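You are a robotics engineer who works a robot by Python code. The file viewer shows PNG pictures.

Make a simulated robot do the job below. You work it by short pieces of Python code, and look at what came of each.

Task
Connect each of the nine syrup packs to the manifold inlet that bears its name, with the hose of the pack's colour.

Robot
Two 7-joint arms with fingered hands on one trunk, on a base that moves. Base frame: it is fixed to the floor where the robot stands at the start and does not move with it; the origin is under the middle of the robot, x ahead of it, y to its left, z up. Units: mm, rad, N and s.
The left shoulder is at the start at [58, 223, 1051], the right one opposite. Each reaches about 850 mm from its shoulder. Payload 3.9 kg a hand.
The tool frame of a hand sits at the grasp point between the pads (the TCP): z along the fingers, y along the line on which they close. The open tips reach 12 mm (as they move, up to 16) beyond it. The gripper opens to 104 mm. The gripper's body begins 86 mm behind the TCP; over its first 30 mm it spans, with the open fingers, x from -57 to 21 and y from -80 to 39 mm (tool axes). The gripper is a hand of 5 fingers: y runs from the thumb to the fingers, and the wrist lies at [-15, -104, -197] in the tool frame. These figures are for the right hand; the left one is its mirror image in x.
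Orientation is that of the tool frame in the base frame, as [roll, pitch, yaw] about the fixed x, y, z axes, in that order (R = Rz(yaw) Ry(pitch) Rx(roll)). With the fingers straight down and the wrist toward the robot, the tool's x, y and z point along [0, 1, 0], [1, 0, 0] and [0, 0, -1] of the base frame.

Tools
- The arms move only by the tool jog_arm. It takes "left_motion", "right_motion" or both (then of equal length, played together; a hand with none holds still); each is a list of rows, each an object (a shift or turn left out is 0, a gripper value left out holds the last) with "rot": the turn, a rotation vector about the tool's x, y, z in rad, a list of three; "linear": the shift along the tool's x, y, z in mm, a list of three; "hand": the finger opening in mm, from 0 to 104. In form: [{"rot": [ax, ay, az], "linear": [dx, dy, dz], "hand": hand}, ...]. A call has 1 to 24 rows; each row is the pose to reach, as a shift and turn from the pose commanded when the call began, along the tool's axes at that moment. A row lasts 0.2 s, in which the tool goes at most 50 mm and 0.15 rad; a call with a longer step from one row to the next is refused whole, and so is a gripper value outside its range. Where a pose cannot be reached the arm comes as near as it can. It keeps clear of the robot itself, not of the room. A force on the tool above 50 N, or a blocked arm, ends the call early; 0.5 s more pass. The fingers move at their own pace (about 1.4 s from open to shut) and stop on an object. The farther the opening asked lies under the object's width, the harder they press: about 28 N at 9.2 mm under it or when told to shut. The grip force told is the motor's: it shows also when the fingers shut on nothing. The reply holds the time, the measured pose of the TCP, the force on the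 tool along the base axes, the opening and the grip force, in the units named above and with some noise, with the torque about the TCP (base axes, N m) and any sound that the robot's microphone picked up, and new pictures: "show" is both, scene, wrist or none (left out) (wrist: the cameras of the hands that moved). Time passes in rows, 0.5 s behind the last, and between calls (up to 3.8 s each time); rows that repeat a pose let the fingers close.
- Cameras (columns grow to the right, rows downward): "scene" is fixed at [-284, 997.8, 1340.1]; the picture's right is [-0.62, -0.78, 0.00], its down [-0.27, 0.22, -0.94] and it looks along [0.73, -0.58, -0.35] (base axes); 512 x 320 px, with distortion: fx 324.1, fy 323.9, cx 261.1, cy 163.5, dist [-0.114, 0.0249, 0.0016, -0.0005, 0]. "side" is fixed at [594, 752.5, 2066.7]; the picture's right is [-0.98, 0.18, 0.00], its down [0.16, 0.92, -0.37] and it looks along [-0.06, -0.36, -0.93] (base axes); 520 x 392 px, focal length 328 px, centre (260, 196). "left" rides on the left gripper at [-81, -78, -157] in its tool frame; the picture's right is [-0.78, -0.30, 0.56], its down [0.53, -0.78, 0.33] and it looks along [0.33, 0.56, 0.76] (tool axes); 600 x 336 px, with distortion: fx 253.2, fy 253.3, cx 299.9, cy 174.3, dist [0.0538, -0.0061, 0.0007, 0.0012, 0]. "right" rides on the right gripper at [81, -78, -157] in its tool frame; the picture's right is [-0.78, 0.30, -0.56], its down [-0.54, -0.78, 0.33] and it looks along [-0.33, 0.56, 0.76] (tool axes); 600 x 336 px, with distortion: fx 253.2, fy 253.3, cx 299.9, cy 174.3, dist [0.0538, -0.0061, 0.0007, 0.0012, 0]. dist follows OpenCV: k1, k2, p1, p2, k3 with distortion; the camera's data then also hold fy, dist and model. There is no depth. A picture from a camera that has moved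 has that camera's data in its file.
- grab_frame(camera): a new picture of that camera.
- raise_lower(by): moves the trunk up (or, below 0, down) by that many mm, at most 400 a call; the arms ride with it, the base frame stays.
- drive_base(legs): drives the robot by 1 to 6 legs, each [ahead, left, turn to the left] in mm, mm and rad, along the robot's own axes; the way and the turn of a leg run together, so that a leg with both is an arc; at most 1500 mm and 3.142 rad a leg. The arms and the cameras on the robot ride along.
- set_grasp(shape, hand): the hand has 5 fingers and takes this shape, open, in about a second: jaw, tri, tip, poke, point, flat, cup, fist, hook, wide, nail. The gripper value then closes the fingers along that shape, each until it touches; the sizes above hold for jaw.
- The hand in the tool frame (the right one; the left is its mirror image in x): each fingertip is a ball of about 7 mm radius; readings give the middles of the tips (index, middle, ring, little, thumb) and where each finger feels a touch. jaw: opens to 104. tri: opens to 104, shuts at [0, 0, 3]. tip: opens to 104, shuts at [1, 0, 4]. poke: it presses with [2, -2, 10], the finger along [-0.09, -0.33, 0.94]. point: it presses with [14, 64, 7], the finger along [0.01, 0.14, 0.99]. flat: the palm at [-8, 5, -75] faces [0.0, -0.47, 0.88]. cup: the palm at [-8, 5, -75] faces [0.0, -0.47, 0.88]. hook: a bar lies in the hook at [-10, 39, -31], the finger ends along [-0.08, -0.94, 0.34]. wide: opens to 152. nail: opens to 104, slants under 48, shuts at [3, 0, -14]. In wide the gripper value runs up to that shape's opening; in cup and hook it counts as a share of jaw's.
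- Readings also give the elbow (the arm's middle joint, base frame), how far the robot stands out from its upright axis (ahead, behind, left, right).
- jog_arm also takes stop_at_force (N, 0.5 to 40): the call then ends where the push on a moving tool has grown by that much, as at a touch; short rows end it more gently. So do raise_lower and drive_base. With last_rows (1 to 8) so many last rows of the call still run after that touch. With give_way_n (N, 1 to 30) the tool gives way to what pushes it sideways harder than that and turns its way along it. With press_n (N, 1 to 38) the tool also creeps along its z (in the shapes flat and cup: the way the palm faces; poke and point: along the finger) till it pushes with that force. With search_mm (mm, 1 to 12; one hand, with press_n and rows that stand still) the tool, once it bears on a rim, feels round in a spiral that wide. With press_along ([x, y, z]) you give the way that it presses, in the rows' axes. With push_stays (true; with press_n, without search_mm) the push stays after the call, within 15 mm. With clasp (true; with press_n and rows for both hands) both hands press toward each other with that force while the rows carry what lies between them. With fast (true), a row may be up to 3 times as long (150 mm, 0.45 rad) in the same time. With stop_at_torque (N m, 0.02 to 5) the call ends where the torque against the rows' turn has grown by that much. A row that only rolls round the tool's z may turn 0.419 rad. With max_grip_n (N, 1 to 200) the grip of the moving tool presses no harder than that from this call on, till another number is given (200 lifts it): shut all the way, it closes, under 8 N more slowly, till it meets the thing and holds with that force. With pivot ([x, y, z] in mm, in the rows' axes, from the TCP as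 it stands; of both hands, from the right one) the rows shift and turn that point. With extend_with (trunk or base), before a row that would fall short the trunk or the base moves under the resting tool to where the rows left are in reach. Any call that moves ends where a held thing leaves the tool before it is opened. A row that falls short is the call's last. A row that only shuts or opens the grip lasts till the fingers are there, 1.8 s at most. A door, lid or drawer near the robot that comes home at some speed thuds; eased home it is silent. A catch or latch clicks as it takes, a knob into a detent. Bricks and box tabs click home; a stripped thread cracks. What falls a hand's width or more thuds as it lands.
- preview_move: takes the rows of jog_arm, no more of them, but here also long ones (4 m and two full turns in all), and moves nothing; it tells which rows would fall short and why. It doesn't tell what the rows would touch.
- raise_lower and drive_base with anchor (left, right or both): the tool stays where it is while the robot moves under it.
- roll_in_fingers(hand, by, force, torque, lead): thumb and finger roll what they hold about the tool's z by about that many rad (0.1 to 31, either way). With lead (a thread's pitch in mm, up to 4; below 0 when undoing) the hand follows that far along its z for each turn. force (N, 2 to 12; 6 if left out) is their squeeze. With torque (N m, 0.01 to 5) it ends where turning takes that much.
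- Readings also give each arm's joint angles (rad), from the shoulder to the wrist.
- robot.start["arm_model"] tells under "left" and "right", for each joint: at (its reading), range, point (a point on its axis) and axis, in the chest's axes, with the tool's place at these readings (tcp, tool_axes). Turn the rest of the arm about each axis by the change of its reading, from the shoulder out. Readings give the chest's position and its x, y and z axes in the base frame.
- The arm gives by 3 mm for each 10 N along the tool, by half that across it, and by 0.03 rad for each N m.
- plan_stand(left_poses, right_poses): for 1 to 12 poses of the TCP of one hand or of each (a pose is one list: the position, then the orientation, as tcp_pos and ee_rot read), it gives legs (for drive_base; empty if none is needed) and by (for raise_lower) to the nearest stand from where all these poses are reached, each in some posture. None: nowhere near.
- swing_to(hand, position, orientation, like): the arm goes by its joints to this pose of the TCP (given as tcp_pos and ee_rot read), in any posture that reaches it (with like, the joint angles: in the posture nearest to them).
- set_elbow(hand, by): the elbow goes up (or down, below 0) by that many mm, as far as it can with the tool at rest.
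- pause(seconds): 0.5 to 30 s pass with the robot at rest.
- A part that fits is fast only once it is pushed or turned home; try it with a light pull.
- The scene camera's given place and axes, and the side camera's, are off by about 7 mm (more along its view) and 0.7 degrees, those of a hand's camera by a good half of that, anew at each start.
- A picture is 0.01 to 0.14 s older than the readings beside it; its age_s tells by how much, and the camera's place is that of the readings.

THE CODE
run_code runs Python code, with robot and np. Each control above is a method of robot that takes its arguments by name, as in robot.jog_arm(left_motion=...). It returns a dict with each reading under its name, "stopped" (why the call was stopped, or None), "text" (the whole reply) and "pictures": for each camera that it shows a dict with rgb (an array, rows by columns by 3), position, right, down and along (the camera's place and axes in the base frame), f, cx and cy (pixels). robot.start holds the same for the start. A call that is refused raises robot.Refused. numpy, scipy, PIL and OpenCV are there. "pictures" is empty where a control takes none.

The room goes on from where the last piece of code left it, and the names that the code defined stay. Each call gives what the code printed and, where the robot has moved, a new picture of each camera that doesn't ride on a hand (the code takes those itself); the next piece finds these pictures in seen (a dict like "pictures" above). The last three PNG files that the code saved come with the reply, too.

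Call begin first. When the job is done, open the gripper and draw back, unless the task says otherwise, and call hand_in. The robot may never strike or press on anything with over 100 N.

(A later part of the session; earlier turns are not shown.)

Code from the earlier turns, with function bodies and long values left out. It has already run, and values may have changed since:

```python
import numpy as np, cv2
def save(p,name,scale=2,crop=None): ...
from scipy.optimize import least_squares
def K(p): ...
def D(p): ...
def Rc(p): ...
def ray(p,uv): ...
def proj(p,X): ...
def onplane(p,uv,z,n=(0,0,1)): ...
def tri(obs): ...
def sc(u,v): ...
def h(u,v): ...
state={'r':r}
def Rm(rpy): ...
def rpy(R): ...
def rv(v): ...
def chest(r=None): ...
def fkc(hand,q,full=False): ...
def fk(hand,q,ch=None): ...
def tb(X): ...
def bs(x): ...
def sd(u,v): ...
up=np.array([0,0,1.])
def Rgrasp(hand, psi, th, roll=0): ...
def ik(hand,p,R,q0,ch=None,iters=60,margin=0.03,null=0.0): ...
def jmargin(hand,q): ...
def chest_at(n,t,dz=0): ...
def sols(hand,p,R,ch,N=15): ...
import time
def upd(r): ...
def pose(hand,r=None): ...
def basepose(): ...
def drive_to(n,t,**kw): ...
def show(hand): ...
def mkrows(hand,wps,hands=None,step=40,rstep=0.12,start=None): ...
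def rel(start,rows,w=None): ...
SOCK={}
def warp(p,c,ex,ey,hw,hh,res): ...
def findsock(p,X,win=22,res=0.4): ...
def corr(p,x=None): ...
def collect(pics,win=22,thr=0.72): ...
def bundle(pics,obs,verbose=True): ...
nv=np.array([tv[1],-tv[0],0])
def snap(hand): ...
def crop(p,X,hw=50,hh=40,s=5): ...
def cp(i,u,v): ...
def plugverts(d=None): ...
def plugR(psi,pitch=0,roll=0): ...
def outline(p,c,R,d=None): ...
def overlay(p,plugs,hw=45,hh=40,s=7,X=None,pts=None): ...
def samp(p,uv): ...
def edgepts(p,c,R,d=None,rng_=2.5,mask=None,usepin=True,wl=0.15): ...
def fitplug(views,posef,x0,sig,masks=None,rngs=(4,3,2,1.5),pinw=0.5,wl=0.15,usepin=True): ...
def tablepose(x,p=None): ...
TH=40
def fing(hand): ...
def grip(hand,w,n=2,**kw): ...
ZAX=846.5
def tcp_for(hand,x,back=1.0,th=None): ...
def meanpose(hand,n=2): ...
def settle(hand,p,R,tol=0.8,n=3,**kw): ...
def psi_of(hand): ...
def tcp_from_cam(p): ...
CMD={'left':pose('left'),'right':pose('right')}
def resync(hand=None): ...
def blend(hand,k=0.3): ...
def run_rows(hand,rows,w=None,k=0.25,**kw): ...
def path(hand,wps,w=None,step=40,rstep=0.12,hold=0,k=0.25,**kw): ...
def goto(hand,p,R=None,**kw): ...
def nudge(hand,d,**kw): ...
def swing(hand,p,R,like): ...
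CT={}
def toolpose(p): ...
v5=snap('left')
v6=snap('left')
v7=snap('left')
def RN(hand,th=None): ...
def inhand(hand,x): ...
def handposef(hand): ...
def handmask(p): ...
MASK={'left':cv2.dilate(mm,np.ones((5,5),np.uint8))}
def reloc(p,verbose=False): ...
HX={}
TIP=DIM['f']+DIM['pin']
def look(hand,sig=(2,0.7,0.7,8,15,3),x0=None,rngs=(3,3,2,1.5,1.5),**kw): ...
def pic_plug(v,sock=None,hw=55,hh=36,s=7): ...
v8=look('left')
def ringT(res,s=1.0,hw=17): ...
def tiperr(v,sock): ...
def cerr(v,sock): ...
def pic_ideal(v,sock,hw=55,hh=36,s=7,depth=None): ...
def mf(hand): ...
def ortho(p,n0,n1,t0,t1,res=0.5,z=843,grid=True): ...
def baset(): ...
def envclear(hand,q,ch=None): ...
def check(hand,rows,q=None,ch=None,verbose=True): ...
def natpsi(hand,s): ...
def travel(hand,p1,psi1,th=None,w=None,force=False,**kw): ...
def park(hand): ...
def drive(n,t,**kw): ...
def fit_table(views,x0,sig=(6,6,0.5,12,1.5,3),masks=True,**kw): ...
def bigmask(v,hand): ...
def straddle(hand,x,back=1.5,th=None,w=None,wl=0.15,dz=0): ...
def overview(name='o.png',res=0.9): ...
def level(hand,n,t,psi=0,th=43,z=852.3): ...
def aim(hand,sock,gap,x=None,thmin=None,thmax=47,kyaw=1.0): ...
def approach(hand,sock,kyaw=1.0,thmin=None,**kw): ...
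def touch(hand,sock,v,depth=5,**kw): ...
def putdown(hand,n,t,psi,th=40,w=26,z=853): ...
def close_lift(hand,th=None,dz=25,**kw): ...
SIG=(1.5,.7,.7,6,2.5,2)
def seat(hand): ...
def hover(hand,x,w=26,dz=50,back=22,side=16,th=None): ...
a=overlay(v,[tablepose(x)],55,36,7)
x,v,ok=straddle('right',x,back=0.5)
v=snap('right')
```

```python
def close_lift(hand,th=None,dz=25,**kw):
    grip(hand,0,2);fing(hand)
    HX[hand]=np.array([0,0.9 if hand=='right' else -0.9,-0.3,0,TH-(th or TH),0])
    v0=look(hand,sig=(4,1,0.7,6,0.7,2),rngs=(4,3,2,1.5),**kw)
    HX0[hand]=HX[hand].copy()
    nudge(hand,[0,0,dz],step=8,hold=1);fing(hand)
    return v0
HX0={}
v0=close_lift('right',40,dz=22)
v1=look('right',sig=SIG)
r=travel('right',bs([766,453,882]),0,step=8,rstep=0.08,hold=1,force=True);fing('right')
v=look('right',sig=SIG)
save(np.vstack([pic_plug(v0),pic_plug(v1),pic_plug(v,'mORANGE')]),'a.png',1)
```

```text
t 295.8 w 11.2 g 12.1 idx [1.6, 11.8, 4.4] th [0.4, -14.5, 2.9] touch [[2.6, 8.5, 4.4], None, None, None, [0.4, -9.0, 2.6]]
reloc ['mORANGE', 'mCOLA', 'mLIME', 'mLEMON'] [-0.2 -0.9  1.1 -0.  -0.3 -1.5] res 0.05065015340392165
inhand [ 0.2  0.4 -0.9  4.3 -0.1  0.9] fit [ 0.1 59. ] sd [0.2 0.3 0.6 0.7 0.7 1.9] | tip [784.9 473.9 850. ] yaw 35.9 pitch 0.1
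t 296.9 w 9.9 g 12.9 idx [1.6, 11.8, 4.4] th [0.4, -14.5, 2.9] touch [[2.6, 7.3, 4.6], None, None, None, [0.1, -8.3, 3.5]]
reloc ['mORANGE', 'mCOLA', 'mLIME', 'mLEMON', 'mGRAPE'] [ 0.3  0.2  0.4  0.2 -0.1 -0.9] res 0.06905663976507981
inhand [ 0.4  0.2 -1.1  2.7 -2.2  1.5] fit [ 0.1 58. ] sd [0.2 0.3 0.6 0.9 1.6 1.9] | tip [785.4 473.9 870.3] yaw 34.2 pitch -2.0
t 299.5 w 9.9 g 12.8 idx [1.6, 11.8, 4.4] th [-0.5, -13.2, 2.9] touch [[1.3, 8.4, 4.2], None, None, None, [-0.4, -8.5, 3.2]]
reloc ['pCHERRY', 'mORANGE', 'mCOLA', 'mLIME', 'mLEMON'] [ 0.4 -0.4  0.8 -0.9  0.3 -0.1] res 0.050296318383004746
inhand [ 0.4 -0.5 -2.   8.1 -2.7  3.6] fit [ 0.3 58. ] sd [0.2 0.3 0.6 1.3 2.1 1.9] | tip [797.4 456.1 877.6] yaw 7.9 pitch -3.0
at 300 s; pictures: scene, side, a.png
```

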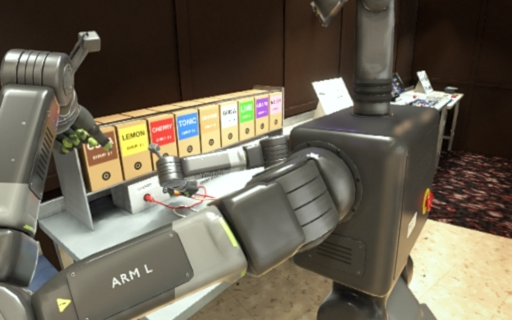

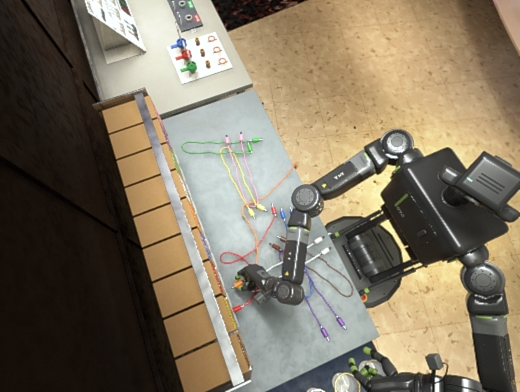

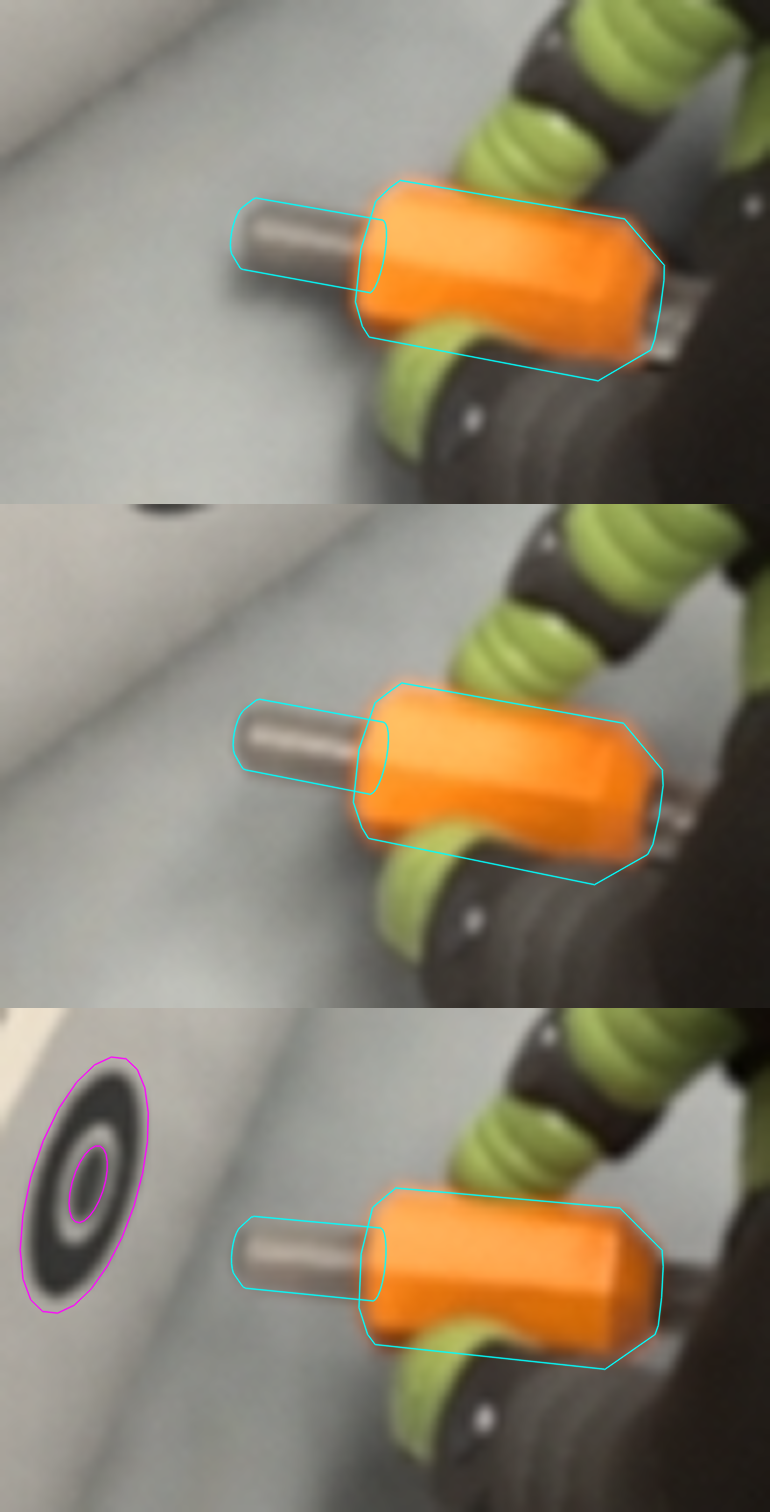

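```python
ZAX=847.6
def fitplug(views,posef,x0,sig,masks=None,rngs=(4,3,2,1.5),pinw=0.5,wl=0.15,usepin=True,xi=None,extra=None):
    x0=np.array(x0,float);x=np.array(x0 if xi is None else xi,float)
    for rg in rngs:
        E=[]
        for i,p in enumerate(views):
            c,R=posef(x,p);E.append(edgepts(p,c,R,rng_=rg,mask=None if masks is None else masks[i],wl=wl,usepin=usepin))
        AR=[(np.array([z[1] for z in e]),np.array([z[2] for z in e]),np.array([z[3] for z in e]),np.array([pinw if z[0] else 1 for z in e])) if len(e)>1 else None for e in E]
        def res(x,raw=False):
            o=[]
            for p,A in zip(views,AR):
                if A is None:continue
                c,R=posef(x,p);uv=proj(p,A[0]@R.T+c);o.append(((uv-A[1])*A[2]).sum(1)*A[3])
            o=np.concatenate(o) if o else np.zeros(0)
            return o if raw else o/0.5
        def allres(x):
            o=res(x);o=np.sign(o)*np.sqrt(np.log1p(o**2))*0.7;return np.r_[o,(x-x0)/np.array(sig),extra(x) if extra else []]
        s=least_squares(allres,x,max_nfev=15);x=s.x
    e=res(x,True);cov=np.linalg.inv(s.jac.T@s.jac)
    return x,E,(float(np.median(np.abs(e))) if len(e) else 9,len(e)),np.sqrt(np.diag(cov))
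SIG=(1.5,1.0,0.4,7,4,2)
def look(hand,sig=None,x0=None,rngs=(3,3,2,1.5,1.5),v=None,xi=None,**kw):
    v=reloc(snap(hand)) if v is None else v
    x,E,st,sdv=fitplug([v],handposef(hand),HX0[hand] if x0 is None else x0,sig or SIG,masks=[MASK[hand]],rngs=rngs,xi=HX[hand] if xi is None else xi,**kw)
    c,R=handposef(hand)(x,v);a=tb(R[:,0])
    print('ns',v['nsock'],'inhand',x,'fit',round(st[0],2),st[1],'| tip',tb(c+TIP*R[:,0]),'yaw %.1f pitch %.1f'%(np.degrees(np.arctan2(a[1],a[0])),np.degrees(np.arcsin(a[2]))))
    HX[hand]=x;v['x']=x;v['E']=E[0];v['plug']=(c,R);return v
f_=handposef('right')
look('right',v=v0,x0=[0,0,-2,0,0,0],xi=v0['x'],sig=(4,3,4,6,0.7,2),extra=lambda x:[(f_(x,v0)[0][2]-ZAX)/0.1])
HX0['right']=HX['right'].copy();HX['right']=v['x']
v=look('right',v=v)
v=approach('right','mORANGE',kyaw=0.5);a=pic_plug(v,'mORANGE');show('right')
v=touch('right','mORANGE',v,usepin=False,sig=(1.5,1,.4,3,1,1),x0=HX['right'].copy());fing('right')
save(np.vstack([a,pic_plug(v,'mORANGE')]),'a.png',1)
```

```text
ns 4 inhand [ 1.  -0.8 -3.2  5.2 -0.1  0.6] fit 0.26 61 | tip [786.  473.7 847.7] yaw 36.7 pitch 0.2
ns 5 inhand [ 0.9 -1.1 -3.4 10.4  0.6  1.4] fit 0.27 60 | tip [797.7 456.7 877.9] yaw 10.2 pitch 0.3
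check: err 0.000 margin 0.18 minJ4 0.53 clear (14, 'rack') qend [1.35, -0.22, -1.4, 0.53, 0.34, -1.61, 2.69]
ns 5 inhand [ 1.7 -1.1 -3.3  7.4  3.1  1.1] fit 0.21 77 | tip [803.  451.4 882.5] yaw 2.3 pitch 2.6
ns 1 inhand [ 1.7 -0.8 -3.3  5.4  3.6  0.6] fit 0.25 66 | tip [810.3 454.4 879.6] yaw 1.6 pitch 0.6
err [ 6.7 -0.8 -0.1]
ns 4 inhand [ 1.8 -0.8 -3.2  4.4  4.1  0.7] fit 0.26 63 | tip [810.4 452.1 879.3] yaw 0.5 pitch 1.0
t 308.2 w 10.0 g 12.6 idx [1.6, 11.8, 4.4] th [-0.1, -13.9, 3.2] touch [[2.4, 7.2, 3.5], None, None, None, [1.1, -8.1, 2.6]]
err [6.5 1.6 0.3]
right tcp [777.4 453.9 884.4] q [1.318, -0.108, -1.382, 0.796, 0.353, -1.751, 2.702] elbow [ 453.7  339.1 1057.9] F [ 0.3 -0.8 -0.5] w 10.0 g 12.6 t 308.2
STOPPED: stopped in row 11 (right hand): the force on the tool changed by as much as was asked; the commanded pose now lies on the row's line, as far along as the tool got
right tcp [787.4 454.7 885.8] q [1.33, -0.138, -1.375, 0.723, 0.351, -1.714, 2.681] elbow [ 447.3  353.6 1064.6] F [ 0.  -0.4 -0.4] w 9.3 g 16.8 t 312.6
ns 4 inhand [ 0.8 -0.6 -3.3 -3.2  4.5  0.7] fit 0.21 50 | tip [817.2 450.2 881.8] yaw -7.0 pitch 1.4
tip err [-0.2  3.5 -2.3] centre err [28.8 -0.1 -1.5]
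t 312.6 w 9.3 g 16.8 idx [1.1, 12.1, 3.2] th [-0.7, -13.5, 2.7] touch [[-0.4, 7.8, 3.9], None, None, None, [0.2, -7.9, 3.0]]
at 313 s; pictures: scene, side, a.png
```

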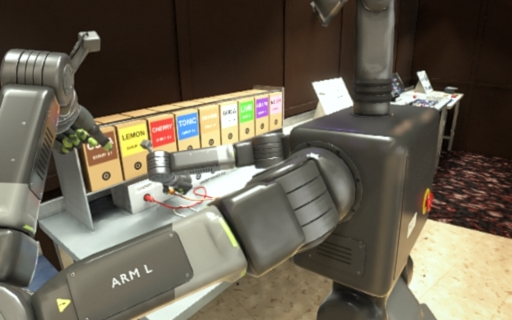

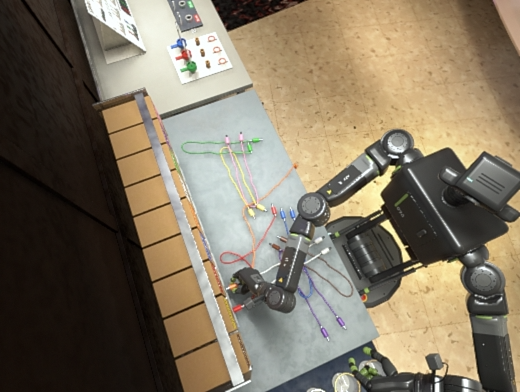

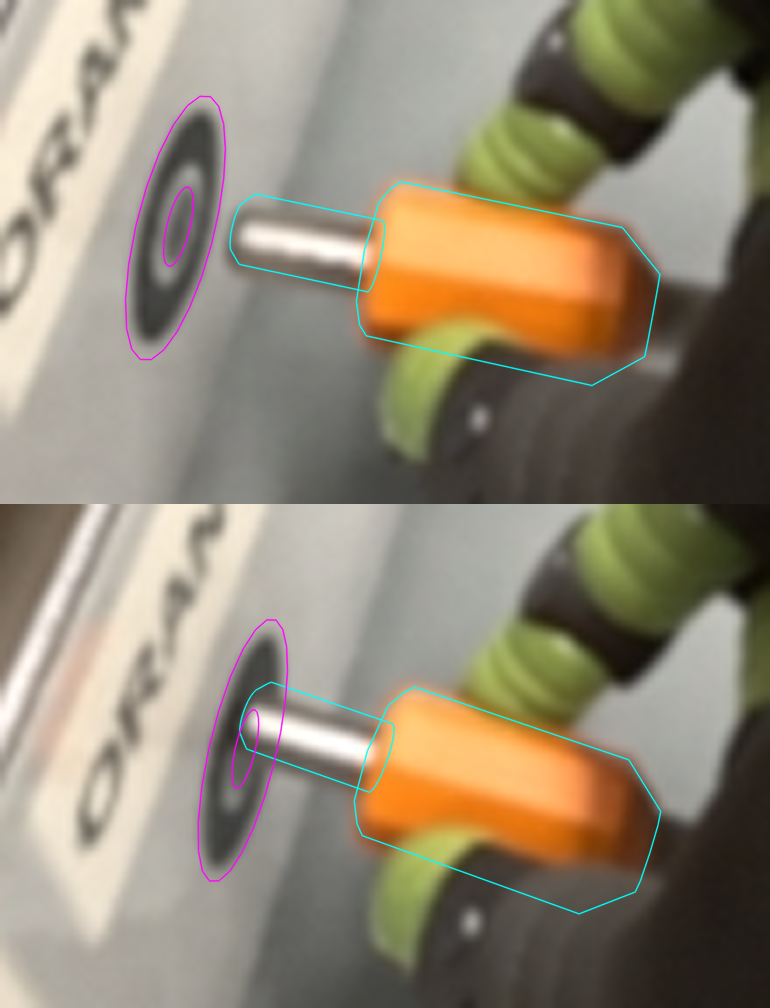

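```python
nudge('right',[-12,0,0],step=4,hold=1)
def handpts(hand):
    s=1 if hand=='right' else -1
    P=[([0,20,3],10),([0,-20,3],11),([0,35,-30],14),([-25,25,-40],20),([-42,20,-50],16),([-15,20,-75],36),([-5,-35,-45],20),([-12,-25,-85],40),([-15,-45,-120],40),([-15,-71,-153],42),([-15,-104,-197],55),([88,-88,-170],32),([40,-80,-165],20)]
    return np.array([[s*p[0],p[1],p[2]] for p,_ in P],float),np.array([r for _,r in P],float)
def armpts(hand,q,p,R):
    _,_,pts=fk(hand,q);H,rad=handpts(hand)
    A=[pts[3]+(pts[5]-pts[3])*s for s in np.linspace(0,1,7)]+[pts[1]+(pts[3]-pts[1])*s for s in (0.4,0.7)]
    return np.vstack([H@R.T+p,A]),np.r_[rad,[58,55,48,46,46,48,52,60,60]]
BOXES={'table':([378,-350,0],[1100,790,865]),'rack':([780,-260,0],[1100,720,1040]),'rack2':([812,-260,0],[1100,720,1135]),'glass':([380,795,0],[1100,1500,990]),'rtable':([380,-1500,0],[1100,-360,880]),'bottles':([450,-1500,0],[1100,-430,1010])}
def boxclear(P,rad):
    P=tb(P);best=1e9
    for lo,hi in BOXES.values():
        d=np.linalg.norm(np.maximum(0,np.maximum(np.array(lo)-P,P-np.array(hi))),axis=1)-rad;best=min(best,d.min())
    return best
def findviewer(hand,X,other_pose=None,N=60000,top=6,seed=0,keep=None):
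    oth='right' if hand=='left' else 'left';s=1 if hand=='left' else -1
    po,Ro=other_pose or pose(oth);qo,_=ik(oth,po,Ro,state['r'][oth+'_joint angles'])
    OP,OR=armpts(oth,qo,po,Ro);d1=X-(po+Ro@CT[oth][0]);d1/=np.linalg.norm(d1)
    g=np.random.default_rng(seed);H,rad=handpts(hand);Xt=tb(X);cands=[];tipX=X+nv*22
    for i in range(N):
        psi,th,roll=-s*g.uniform(20,170),g.uniform(20,120),g.uniform(-70,70)
        cam=bs([g.uniform(520,770),Xt[1]+s*g.uniform(140,400),g.uniform(max(890,Xt[2]-60),Xt[2]+200)])
        d=X-cam;dist=np.linalg.norm(d);d/=dist
        sens=np.linalg.norm(np.cross(d,d1))/dist*1000
        if sens<1.9:continue
        R=Rgrasp(hand,psi,th,roll);c=(R@CT[hand][1]).T@d
        if c[2]<0.3:continue
        u=300+253*c[0]/c[2]*s;v=174+253*c[1]/c[2]
        if not(35<v<300 and u<555 and (u>375 or (v<85 and u>120))):continue
        p=cam-R@CT[hand][0];P=H@R.T+p
        if boxclear(P,rad)<10:continue
        if (np.linalg.norm(P[:,None]-OP[None],axis=2)-rad[:,None]-OR[None]).min()<45:continue
        dd=tipX-cam;L_=np.linalg.norm(dd);dd/=L_;tt=np.clip((OP-cam)@dd,0,L_)
        if (np.linalg.norm(OP-cam-tt[:,None]*dd,axis=1)-OR)[2:].min()<8:continue
        if abs(d@nv)>0.6:continue
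        cands.append((sens,p,R,psi,th,roll,u,v))
    cands.sort(key=lambda z:-z[0]);out=[];q0=np.array(state['r'][hand+'_joint angles'])
    for c in cands[:300]:
        q,e=ik(hand,c[1],c[2],q0,iters=50,margin=0.12,null=0.2)
        if e>4e-3:continue
        P,rr=armpts(hand,q,c[1],c[2])
        if boxclear(P,rr)<10 or (np.linalg.norm(P[:,None]-OP[None],axis=2)-rr[:,None]-OR[None]).min()<45:continue
        if tb(P[len(H)])[0]<baset()[0]+190 and abs(tb(P[len(H)])[1]-baset()[1])<260:continue
        out.append((c,q))
        print('sens %.2f'%c[0],'tcp-X',tb(c[1]-X),'cam-X',tb(c[1]+c[2]@CT[hand][0]-X),'psi/th/roll/u/v',np.round(c[3:]),'q',np.round(q,2).tolist(),'elbow',tb(P[len(H)]))
        if len(out)>=top:break
    print(len(cands),'cands');return out
t0=time.time();vs=findviewer('left',bs([785,454,880]));print(time.time()-t0);show('left')
```

```text
0 cands
9.887723445892334
left tcp [ 548.1  770.9 1169.8] q [1.079, 1.173, -0.297, 2.051, 1.543, -1.445, 1.138] elbow [ 255.7 1029.  1102.5] F [ 0.6 -0.2 -0.1] w 27.8 g 0.0 t 318.4
at 319 s; pictures: scene, side
```

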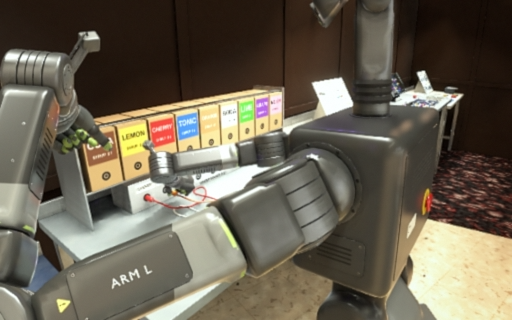

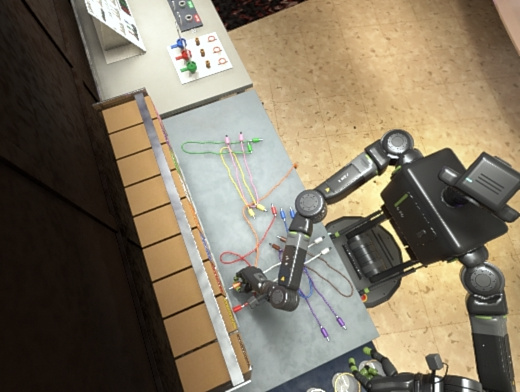

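```python
def findviewer(hand,X,other_pose=None,N=25000,top=6,seed=0,smin=1.2):
    oth='right' if hand=='left' else 'left';s=1 if hand=='left' else -1
    po,Ro=other_pose or pose(oth);qo,_=ik(oth,po,Ro,state['r'][oth+'_joint angles'])
    OP,OR=armpts(oth,qo,po,Ro);d1=X-(po+Ro@CT[oth][0]);d1/=np.linalg.norm(d1)
    g=np.random.default_rng(seed);H,rad=handpts(hand);Xt=tb(X);cands=[];tipX=X+nv*22;why={}
    for i in range(N):
        cam=bs([g.uniform(540,770),Xt[1]+s*g.uniform(160,380),g.uniform(max(890,Xt[2]-60),Xt[2]+220)])
        d=X-cam;dist=np.linalg.norm(d);d/=dist
        sens=np.linalg.norm(np.cross(d,d1))/dist*1000
        if sens<smin or abs(d@nv)>0.6:continue
        dd=tipX-cam;L_=np.linalg.norm(dd);dd/=L_;tt=np.clip((OP-cam)@dd,0,L_)
        if (np.linalg.norm(OP-cam-tt[:,None]*dd,axis=1)-OR)[2:].min()<5:why['los']=why.get('los',0)+1;continue
        u,v=g.uniform(380,555),g.uniform(35,300)
        c=np.array([s*(u-300)/253,(v-174)/253,1]);c=CT[hand][1]@(c/np.linalg.norm(c))
        R0=Rgrasp(hand,-s*100,50);c0=R0@c;ax=np.cross(c0,d);R=rv(d*g.uniform(-1.5,1.5))@rv(ax/np.linalg.norm(ax)*np.arccos(c0@d))@R0
        p=cam-R@CT[hand][0];P=H@R.T+p
        if boxclear(P,rad)<10:why['box']=why.get('box',0)+1;continue
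        if (np.linalg.norm(P[:,None]-OP[None],axis=2)-rad[:,None]-OR[None]).min()<40:why['arm']=why.get('arm',0)+1;continue
        cands.append((sens,p,R,u,v))
    cands.sort(key=lambda z:-z[0]);out=[];q0=np.array(state['r'][hand+'_joint angles'])
    for c in cands[:400]:
        q,e=ik(hand,c[1],c[2],q0,iters=40,margin=0.12,null=0.2)
        if e>4e-3:continue
        P,rr=armpts(hand,q,c[1],c[2])
        if boxclear(P,rr)<10 or (np.linalg.norm(P[:,None]-OP[None],axis=2)-rr[:,None]-OR[None]).min()<40:continue
        if tb(P[len(H)])[0]<baset()[0]+190 and abs(tb(P[len(H)])[1]-baset()[1])<260:continue
        out.append((c,q))
        print('sens %.2f'%c[0],'tcp-X',tb(c[1]-X),'cam-X',tb(c[1]+c[2]@CT[hand][0]-X),'uv',np.round(c[3:]),'z',np.round(tb(c[2][:,2]),2).tolist(),'q',np.round(q,2).tolist(),'elbow',tb(P[len(H)]))
        if len(out)>=top:break
    print(len(cands),'cands',why);return out
t0=time.time();vs=findviewer('left',bs([785,454,880]));print(time.time()-t0)
```

```text
code60:15: RuntimeWarning: invalid value encountered in arccos
  R0=Rgrasp(hand,-s*100,50);c0=R0@c;ax=np.cross(c0,d);R=rv(d*g.uniform(-1.5,1.5))@rv(ax/np.linalg.norm(ax)*np.arccos(c0@d))@R0
numpy/linalg/_linalg.py:2431: RuntimeWarning: invalid value encountered in det
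  r = _umath_linalg.det(a, signature=signature)
Traceback (most recent call last):
  File "code60", line 31, in <module>
    t0=time.time();vs=findviewer('left',bs([785,454,880]));print(time.time()-t0)
                      ~~~~~~~~~~^^^^^^^^^^^^^^^^^^^^^^^^^^
  File "code60", line 22, in findviewer
    q,e=ik(hand,c[1],c[2],q0,iters=40,margin=0.12,null=0.2)
        ~~^^^^^^^^^^^^^^^^^^^^^^^^^^^^^^^^^^^^^^^^^^^^^^^^^
  File "code5", line 14, in ik
    E=Rc_@RR.T; w=Rot.from_matrix(E).as_rotvec()
                  ~~~~~~~~~~~~~~~^^^
numpy.linalg.LinAlgError: SVD did not converge
at 319 s; pictures: none, as the robot has not moved
```

```python
for hd in CT:
    U,_,Vt=np.linalg.svd(CT[hd][1]);CT[hd]=(CT[hd][0],U@Vt)
t0=time.time();vs=findviewer('left',bs([785,454,880]));print(time.time()-t0)
```

```text
sens 1.58 tcp-X [-38.9 323.9 147.8] cam-X [-231.3  338.6  156. ] uv [542.  35.] z [0.78, -0.15, -0.61] q [0.89, 1.01, -0.76, 1.66, 1.55, -0.28, -0.79] elbow [ 282.7 1000.7 1039.5]
sens 1.36 tcp-X [-136.3  204.4   50.7] cam-X [-31.1 245.2 207.5] uv [517.  40.] z [-0.58, -0.69, -0.43] q [1.31, 0.54, -1.07, 1.02, 1.7, -1.66, 1.11] elbow [ 415.1  885.6 1071.4]
sens 1.31 tcp-X [-249.2  198.4   81.8] cam-X [-222.   334.6  216. ] uv [480. 136.] z [0.17, -0.96, -0.23] q [0.61, 1.04, -0.53, 2.15, 1.45, -1.17, 2.33] elbow [ 242.4 1006.5 1012.7]
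sens 1.27 tcp-X [-45.4 367.5 172. ] cam-X [-233.3  376.1  215.6] uv [551.  40.] z [0.66, -0.16, -0.74] q [0.84, 0.95, -0.44, 1.6, 1.48, -0.69, -0.67] elbow [ 289.5  990.6 1025.4]
173 cands {'box': 19052, 'los': 2008, 'arm': 143}
15.343941688537598
at 319 s; pictures: none, as the robot has not moved
```

```python
GEO={'left':dict(w=16.,f=13.2,b=13.2,cone=5.,cr=4.5,pin=16.,pr=4.,fr=4.,fl=8.,blur=0.55),'right':dict(w=16.,f=13.2,b=13.2,cone=5.,cr=4.5,pin=16.,pr=4.,fr=4.,fl=8.,blur=1.0)}
def faces(g,camp):
    an=np.radians(22.5+45*np.arange(8));R8=g['w']/2/np.cos(np.radians(22.5))
    ring=lambda x,r,an:np.c_[np.full(len(an),x),r*np.cos(an),r*np.sin(an)]
    A,B,C=ring(g['f'],R8,an),ring(-g['b'],R8,an),ring(-g['b']-g['cone'],g['cr'],an)
    body=[(i,np.array([A[i],B[i],B[(i+1)%8],A[(i+1)%8]])) for i in range(8)]+[(8+i,np.array([B[i],C[i],C[(i+1)%8],B[(i+1)%8]])) for i in range(8)]+[(16,A),(17,C[::-1])]
    a0=np.arctan2(camp[2],camp[1]);a2=a0+np.radians(22.5)*np.arange(16)
    def cyl(x0,x1,r,l0):
        P,Q=ring(x1,r,a2),ring(x0,r,a2);return [(l0+i,np.array([P[i],Q[i],Q[(i+1)%16],P[(i+1)%16]])) for i in range(16)],P,Q
    xt=g['f']+g['pin'];pin,P,Q=cyl(g['f'],xt-1.2,g['pr'],18);T=ring(xt,g['pr']-1.2,a2)
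    pin+=[(34+i//4,np.array([T[i],P[i],P[(i+1)%16],T[(i+1)%16]])) for i in range(16)]+[(38,T)]
    fer,P,Q=cyl(-g['b']-g['cone']-g['fl'],-g['b']-g['cone'],g['fr'],39);fer=[(39+(l-39)//2,F) for l,F in fer]
    order=([pin] if camp[0]<g['f'] else [])+([fer] if camp[0]>-g['b']-g['cone'] else [])+[body]+([pin] if camp[0]>=g['f'] else [])+([fer] if camp[0]<=-g['b']-g['cone'] else [])
    out=[]
    for part in order:
        for l,F in part:
            e1=F[1]-F[0];e2=F[2]-F[1];nn=(e1[1]*e2[2]-e1[2]*e2[1],e1[2]*e2[0]-e1[0]*e2[2],e1[0]*e2[1]-e1[1]*e2[0])
            if np.dot(nn,camp-F[0])>0: out.append((l,F))
    return out
NL=48;SSM=6
def render(p,c,R,g,roi):
    x0,y0,w,h_=roi;fs=faces(g,R.T@(p['position']-c))
    uv=proj(p,np.vstack([F for _,F in fs])@R.T+c);uv=np.round((((uv-[x0,y0])+.5)*SSM-.5)*16).astype(np.int32)
    lab=np.full((h_*SSM,w*SSM),NL-1,np.uint8);k=0
    for l,F in fs: cv2.fillConvexPoly(lab,uv[k:k+len(F)],int(l),cv2.LINE_8,4);k+=len(F)
    key=(w,h_)
    if key not in _IDX: _IDX[key]=((np.arange(h_*SSM)//SSM)[:,None]*w+(np.arange(w*SSM)//SSM)[None]).astype(np.int32)*NL
    cov=np.bincount((_IDX[key]+lab).ravel(),minlength=w*h_*NL).reshape(h_,w,NL).astype(np.float32)/SSM**2
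    return cv2.GaussianBlur(cov,(7,7),g['blur'],borderType=cv2.BORDER_REPLICATE)
_IDX={}
class RC:
    def __init__(s,p,c,R,g,mask):
        s.p=p;uv=proj(p,np.vstack(plugverts())@R.T+c);lo=np.maximum(np.floor(uv.min(0)-9),0).astype(int);hi=np.minimum(np.ceil(uv.max(0)+9),[599,335]).astype(int)
        s.roi=(lo[0],lo[1],hi[0]-lo[0],hi[1]-lo[1]);s.I=p['rgb'][lo[1]:hi[1],lo[0]:hi[0]].astype(np.float32)
        s.m=(mask[lo[1]:hi[1],lo[0]:hi[0]]>0) if mask is not None else np.zeros(s.I.shape[:2],bool)
        s.prep(c,R,g)
    def prep(s,c,R,g):
        cov=render(s.p,c,R,g,s.roi);fg=1-cov[...,-1];inner=(fg>0.5).astype(np.uint8)
        dist=cv2.distanceTransform(1-inner,cv2.DIST_L2,5);k=1.2+1.6*g['blur']
        good=((dist>k)&~s.m).astype(np.float32)
        f=lambda sg:(cv2.GaussianBlur(s.I*good[...,None],(0,0),sg),cv2.GaussianBlur(good,(0,0),sg)[...,None])
        a,b=f(1.5);a2,b2=f(6);s.bg=(a+1e-3*a2)/(b+1e-3*b2+1e-9)
        e=proj(s.p,[c-13*R[:,0],c+13*R[:,0]])-s.roi[:2];yy,xx=np.mgrid[:s.roi[3],:s.roi[2]];d=e[1]-e[0]
        ax=((xx-e.mean(0)[0])*d[0]+(yy-e.mean(0)[1])*d[1])/(d@d)*2
        s.sel=(dist<k+0.3)&~s.m&(ax>-1.6);s.ax=ax[s.sel];s.w=np.ones(s.sel.sum());s.wb=np.where((s.ax>1.15),0.6,1.0)*np.where(s.ax<-1.42,0.4,1.0)
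    def res(s,c,R,g,full=False):
        cov=render(s.p,c,R,g,s.roi)[s.sel];A=np.hstack([cov[:,:-1],cov[:,:8]*s.ax[:,None]*0.7]);y=s.I[s.sel]-cov[:,-1:]*s.bg[s.sel]
        w=(s.w*s.wb)[:,None];Aw=A*w;mu=np.zeros((A.shape[1],3));mu[:18]=np.median(s.I[s.sel][np.abs(s.ax)<0.7],axis=0);mu[18:NL-1]=128
        lam=0.02;co=np.linalg.solve(Aw.T@Aw+lam*np.eye(A.shape[1]),Aw.T@(y*w)+lam*mu);e=y-A@co
        return e if full else (e*w).ravel()
    def reweight(s,c,R,g,sc=9):
        e=np.linalg.norm(s.res(c,R,g,True),axis=1)/1.73;s.w=1/np.sqrt(1+(e/sc)**2);return float(np.mean(np.log1p((e/sc)**2)*s.wb**2))
    def image(s,c,R,g):
        e=s.res(c,R,g,True);M=s.I.copy();M[s.sel]-=e;Eim=np.full_like(s.I,128);Eim[s.sel]+=e*2
        return cv2.resize(np.clip(np.hstack([s.I,M,Eim]),0,255).astype(np.uint8),None,fx=5,fy=5,interpolation=cv2.INTER_CUBIC)
def rcfit(p,posef,x0,sig,xi=None,mask=None,iters=7,g=None,noise=14,extra=None):
    g=g or GEO[p['hand']];x0=np.array(x0,float);sig=np.array(sig,float);x=np.array(x0 if xi is None else xi,float)
    rc=RC(p,*posef(x,p),g,mask);st=np.array([.15,.15,.4,.6,1.2,2.])
    for it in range(iters):
        if it in(2,4):rc.prep(*posef(x,p),g)
        if it>0:rc.reweight(*posef(x,p),g,sc=20 if it<3 else 9)
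        F=lambda x:np.r_[rc.res(*posef(x,p),g)/noise,(x-x0)/sig,extra(x) if extra else []]
        r0=F(x);J=np.array([(F(x+st[k]*np.eye(6)[k])-F(x-st[k]*np.eye(6)[k]))/(2*st[k]) for k in range(6)]).T
        dx=-np.linalg.solve(J.T@J,J.T@r0);best=(r0@r0,0)
        for a in(0.5,1,2):
            r1=F(x+a*dx)
            if r1@r1<best[0]:best=(r1@r1,a)
        x=x+best[1]*dx
    cost=rc.reweight(*posef(x,p),g)
    return x,cost,np.sqrt(np.diag(np.linalg.inv(J.T@J))),rc
ims=[]
for nm,vv,hd in(('v5',v5,'left'),('v6',v6,'left'),('v7',v7,'left'),('v8',v8,'left'),('r0',v0,'right'),('r1',v1,'right'),('rlast',v,'right')):
    for pi in(0,18):
        t0=time.time();xi=vv['x'].copy() if 'x' in vv else np.array([-.8,-.9,-1,-2.5 if nm!='v7' else 2,0 if nm!='v7' else 7,0])
        sg=1 if hd=='right' else -1;xi[3]+=sg*(pi-xi[4])*0.45;xi[4]=pi
        x,cost,sdv,rc=rcfit(vv,handposef(hd),[0,-1,-2 if hd=='left' else -3.2,0,5,0],[3,3,.5,15,30,8],xi=xi,mask=MASK[hd])
        print(nm,pi,x,round(cost,3),sdv,round(time.time()-t0,1))
    if nm in('v6','v8','r1','rlast'):ims.append(rc.image(*handposef(hd)(x,vv),GEO[hd]))
def vstack(ims):
    w=max(i.shape[1] for i in ims);return np.vstack([np.pad(i,((0,0),(0,w-i.shape[1]),(0,0))) for i in ims])
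save(vstack(ims),'a.png',1)
```

```text
v5 0 [-0.8 -0.5 -1.8 -2.4  1.1  3.1] 0.505 [0.1 0.1 0.2 0.2 0.3 0.2] 0.8
v5 18 [ 0.2  0.3 -3.3 -4.7  6.2  4.5] 0.514 [0.1 0.1 0.2 0.3 0.5 0.3] 0.6
v6 0 [-0.7 -0.5 -1.6 -3.2  1.2  2.2] 0.538 [0.1 0.1 0.2 0.2 0.3 0.2] 0.5
v6 18 [-0.   0.4 -3.3 -4.3  3.7  3.9] 0.527 [0.1 0.1 0.2 0.2 0.3 0.3] 0.6
v7 0 [ 0.2 -0.5 -1.9  1.7  8.1 -0.5] 0.492 [0.1 0.1 0.2 0.2 0.4 0.3] 0.6
v7 18 [ 0.6 -0.4 -2.  -2.8 16.9  0.4] 0.524 [0.1 0.1 0.2 0.2 0.4 0.3] 0.6
v8 0 [ 0.8  0.1 -3.1 10.9 -4.2 -2.4] 0.725 [0.1 0.1 0.3 0.2 0.4 0.4] 0.6
v8 18 [ 0.6 -0.9 -1.2  0.9 18.6 -1.9] 0.8 [0.1 0.1 0.3 0.3 0.6 0.4] 0.7
r0 0 [ 0.6 -1.  -3.8  1.9 -6.1 -2.9] 0.375 [0.1 0.2 0.4 0.4 0.7 0.5] 0.7
r0 18 [ 0.5 -0.9 -3.6  1.7 -6.3 -2.9] 0.38 [0.1 0.2 0.4 0.4 0.7 0.5] 0.6
r1 0 [ 1.1 -1.6 -4.7  2.4 -4.6 -4.6] 0.33 [0.1 0.2 0.3 0.4 0.7 0.5] 0.6
r1 18 [ 1.  -1.5 -4.6  3.3 -2.9 -4.5] 0.344 [0.1 0.2 0.4 0.6 1.1 0.5] 0.6
rlast 0 [ 1.1 -1.1 -4.6 -5.4 -5.9  0.1] 0.591 [0.1 0.2 0.3 0.3 0.4 0.5] 0.6
rlast 18 [ 2.2 -1.6 -5.1  5.5 16.3 -1.9] 0.67 [0.1 0.1 0.3 0.3 0.5 0.5] 0.7
at 319 s; pictures: a.png
```

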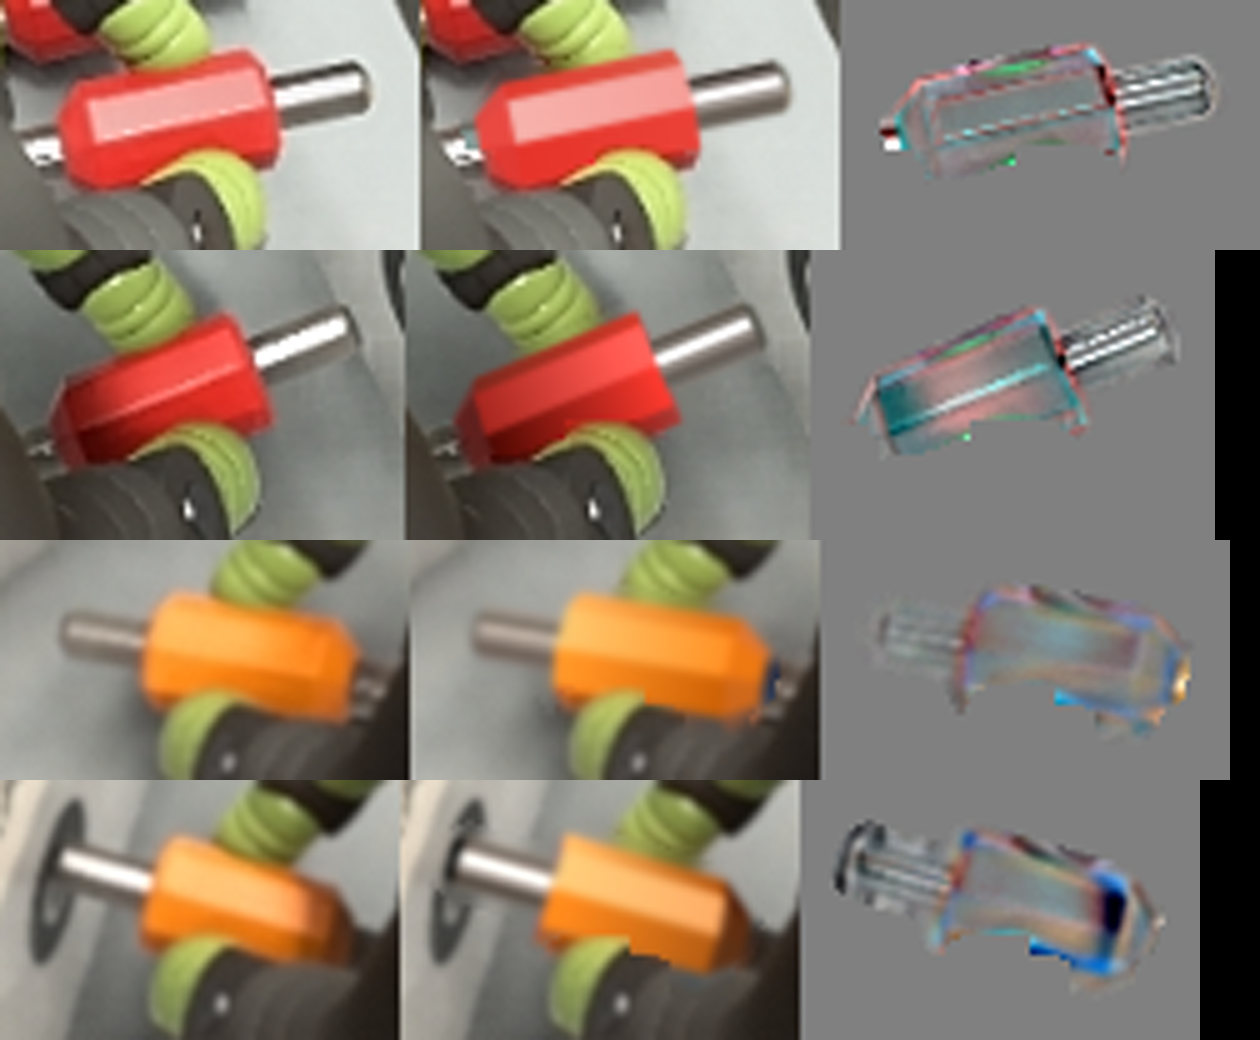

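```python
def jointpath_ok(hand,q1,verbose=True):
    oth='right' if hand=='left' else 'left';OP,OR=armpts(oth,state['r'][oth+'_joint angles'],*pose(oth))
    q0=np.array(state['r'][hand+'_joint angles']);b=1e9;a=1e9
    for s in np.linspace(0,1,15):
        q=q0+(q1-q0)*s;p,R,_=fk(hand,q);P,rr=armpts(hand,q,p,R);b=min(b,boxclear(P,rr));a=min(a,(np.linalg.norm(P[:,None]-OP[None],axis=2)-rr[:,None]-OR[None]).min())
    if verbose:print('joint path clearance env %.0f arm %.0f'%(b,a))
    return b>5 and a>25
c,q=vs[1]
rows=mkrows('left',[(c[1]+[0,0,120],c[2]),(c[1],c[2])],start=CMD['left'])
def rows_ok(hand,rows,verbose=True):
    oth='right' if hand=='left' else 'left';OP,OR=armpts(oth,state['r'][oth+'_joint angles'],*pose(oth))
    q=np.array(state['r'][hand+'_joint angles']);b=a=1e9;w=0
    for p,R in rows:
        q,e=ik(hand,p,R,q,iters=25);w=max(w,e);P,rr=armpts(hand,q,p,R);b=min(b,boxclear(P,rr));a=min(a,(np.linalg.norm(P[:,None]-OP[None],axis=2)-rr[:,None]-OR[None]).min())
    if verbose:print('rows: ikerr %.3f env %.0f arm %.0f'%(w,b,a),np.round(q,2).tolist())
    return w<5e-3 and b>5 and a>25
if rows_ok('left',rows):
    r=path('left',[(c[1]+[0,0,120],c[2]),(c[1],c[2])],step=30,hold=1);show('left')
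    v=look('right');w_=reloc(snap('left'),True)
    save(w_,'b.png');save(vstack([pic_plug(v,'mORANGE'),overlay(w_,[v['plug']],45,30,9)]),'a.png',1)
```

```text
rows: ikerr 0.000 env -2 arm 23 [1.22, 0.49, -0.84, 1.02, 1.51, -1.77, 1.12]
at 319 s; pictures: none, as the robot has not moved
```

```python
wp=[(c[1]+bs([-70,50,190]),c[2]),(c[1]+bs([-30,30,40]),c[2]),(c[1]+bs([-10,10,0]),c[2])]
if rows_ok('left',mkrows('left',wp,start=CMD['left'])):
    r=path('left',wp,step=30,hold=1);show('left')
    v=look('right');w_=reloc(snap('left'),True)
    save(w_,'b.png');save(vstack([pic_plug(v,'mORANGE'),overlay(w_,[v['plug']],45,30,9)]),'a.png',1)
```

```text
rows: ikerr 0.000 env 6 arm 66 [1.28, 0.58, -1.03, 1.09, 1.68, -1.68, 1.13]
left tcp [638.9 668.2 931.7] q [1.367, 0.616, -1.22, 1.091, 1.815, -1.595, 1.119] elbow [ 405.6  903.9 1088.8] F [-0.5 -0.6 -0.4] w 27.8 g 0.1 t 326.8
ns 5 inhand [ 0.2 -0.1 -3.3  2.3  5.7  0.4] fit 0.28 68 | tip [805.5 453.  881.6] yaw -1.6 pitch 2.5
at 328 s; pictures: scene, side, b.png, a.png
```

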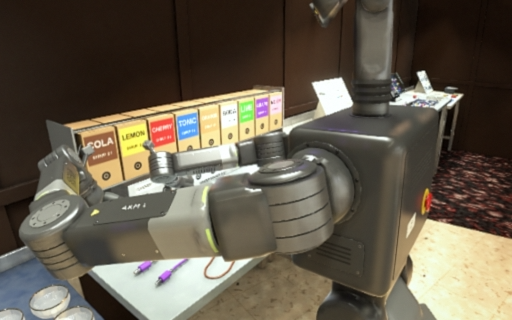

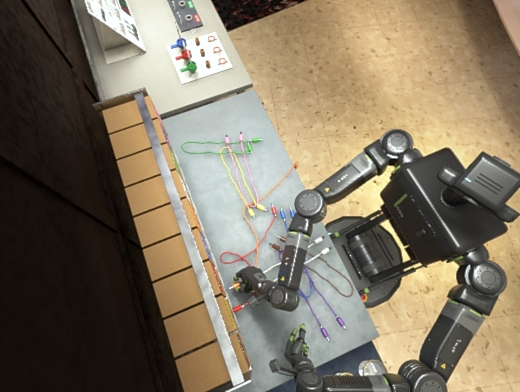

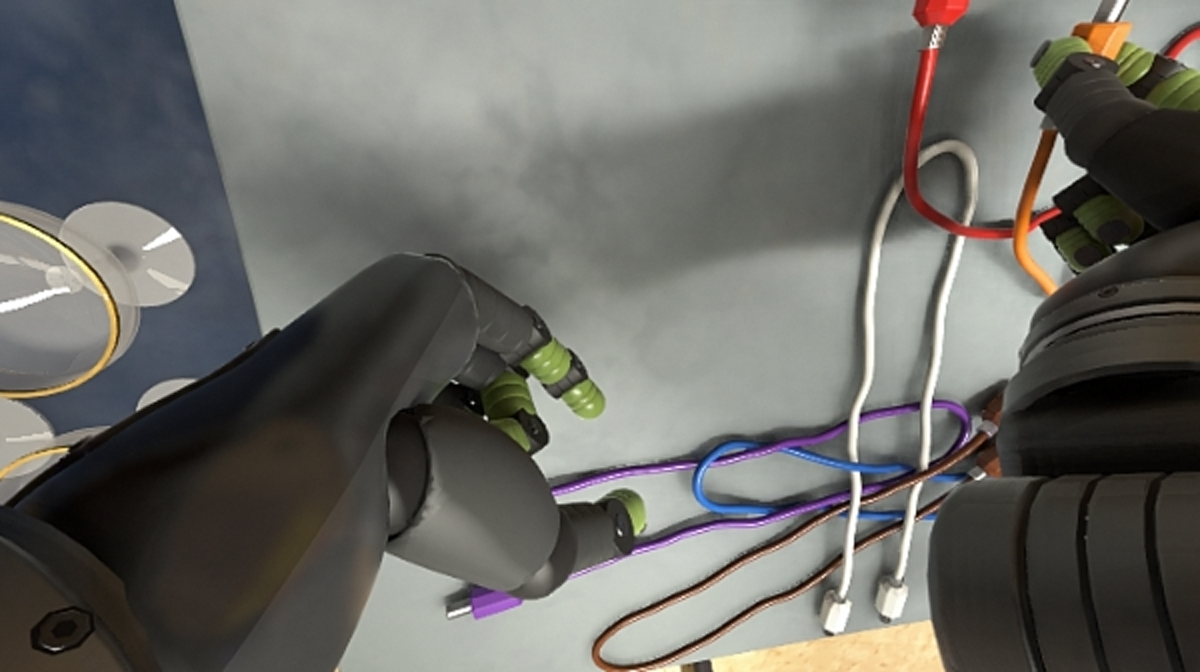

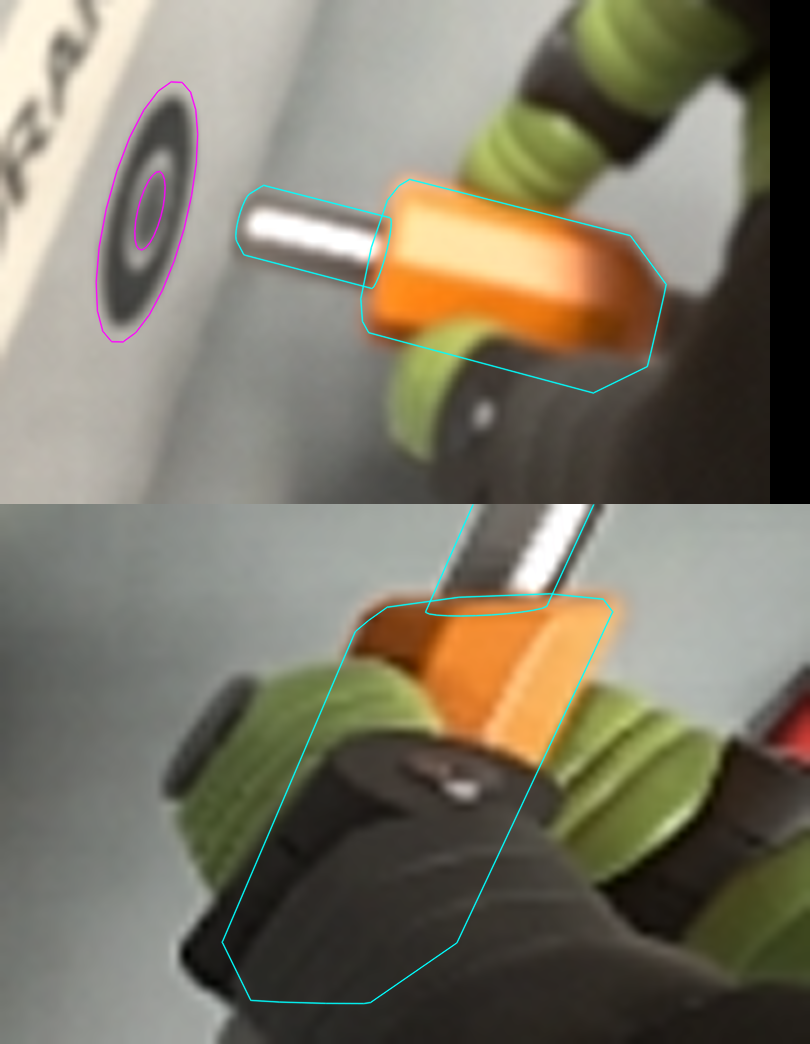

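```python
pl,Rl=CMD['left'];cam=pl+Rl@CT['left'][0];Q=rv(up*np.radians(22))
Rn=Q@Rl;camn=cam+bs([-25,0,0]);pn=camn-Rn@CT['left'][0]
wt=dict(w_);wt['position']=camn;wt['right'],wt['down'],wt['along']=(Q@Rc(w_)).T;print(proj(wt,[SOCK['mORANGE'],v['plug'][0]]))
for ang in (12,18):
    Q2=rv(np.array(wt['right'])*np.radians(ang))@Q;wt2=dict(wt);wt2['right'],wt2['down'],wt2['along']=(Q2@Rc(w_)).T
    Rn=Q2@Rl;pn=camn-Rn@CT['left'][0];print(ang,proj(wt2,[SOCK['mORANGE'],v['plug'][0]]),tb(pn));ok=rows_ok('left',mkrows('left',[(pn,Rn)],start=CMD['left']))
Q2=rv(np.array(w_['right'])*np.radians(16));wt2=dict(wt);wt2['right'],wt2['down'],wt2['along']=(Q2@Rc(w_)).T
Rn=Q2@Rl;pn=camn-Rn@CT['left'][0];print(proj(wt2,[SOCK['mORANGE'],v['plug'][0]]),tb(pn));ok=rows_ok('left',mkrows('left',[(pn,Rn)],start=CMD['left']))
```

```text
[[536.7  76.8]
 [508.1 118.1]]
12 [[522.6 136.4]
 [502.8 173.8]] [671.1 642.6 912.7]
rows: ikerr 0.000 env 10 arm 50 [1.3, 0.74, -1.25, 1.45, 1.55, -1.19, 1.67]
18 [[520.2 164.2]
 [504.  201.3]] [689.1 649.1 906.5]
rows: ikerr 0.000 env 9 arm 59 [1.3, 0.75, -1.27, 1.45, 1.46, -1.13, 1.68]
[[522.6  43.6]
 [515.9  89. ]] [662.4 664.9 908.3]
rows: ikerr 0.000 env 3 arm 70 [1.3, 0.71, -1.21, 1.28, 1.67, -1.3, 1.14]
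at 328 s; pictures: none, as the robot has not moved
```

```python
Rn=Q@Rl;pn=camn-Rn@CT['left'][0]
if rows_ok('left',mkrows('left',[(pn,Rn)],start=CMD['left'])):
    goto('left',pn,Rn,step=15,hold=1)
v=look('right');w_=reloc(snap('left'),True)
def fit2(v,w_,hand='right',sig=(3,3,3,15,20,3),maskw=None):
    w_['tool']=v['tool']
    m=handmask(w_);hsv=cv2.cvtColor(w_['rgb'],cv2.COLOR_RGB2HSV)
    c,R=v['plug'];reg=np.ones_like(m);cv2.fillConvexPoly(reg,cv2.convexHull(np.round(proj(w_,np.array([[a,b,d] for a in(11,40) for b in(-12,12) for d in(-12,12)])@R.T+c)).astype(np.int32)),0)
    x,E,st,sdv=fitplug([v,w_],handposef(hand),HX0[hand],sig,masks=[MASK[hand],reg],xi=v['x'],rngs=(3,3,2,1.5),pinw=1.0)
    c,R=handposef(hand)(x,v);a=tb(R[:,0]);print('2view',x,st,sdv,'tip',tb(c+TIP*R[:,0]),'yaw %.1f pitch %.1f'%(np.degrees(np.arctan2(a[1],a[0])),np.degrees(np.arcsin(a[2]))))
    return x,(c,R),E
x2,pl2,E=fit2(v,w_)
save(w_,'b.png');save(vstack([overlay(w_,[v['plug']],45,30,9,X=pl2[0]+nv*15),overlay(w_,[pl2],45,30,9,X=pl2[0]+nv*15,pts=[z[2] for z in E[1]])]),'a.png',1)
```

```text
rows: ikerr 0.000 env 13 arm 37 [1.31, 0.74, -1.22, 1.43, 1.74, -1.34, 1.66]
ns 5 inhand [ 0.1 -0.  -3.3 -1.2  2.   0.4] fit 0.25 55 | tip [805.3 451.5 879.8] yaw -5.0 pitch -1.2
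reloc ['mORANGE'] [-0.1 -0.2  0.2 -0.2 -0.2 -0.3] res 0.012003777688747164
2view [ 0.2 -0.  -3.3  6.8 14.   0.7] (0.11752526908102823, 137) [0.2 0.3 0.4 0.9 1.2 2.4] tip [804.9 455.5 885.9] yaw 2.9 pitch 10.9
at 335 s; pictures: scene, side, b.png, a.png
```

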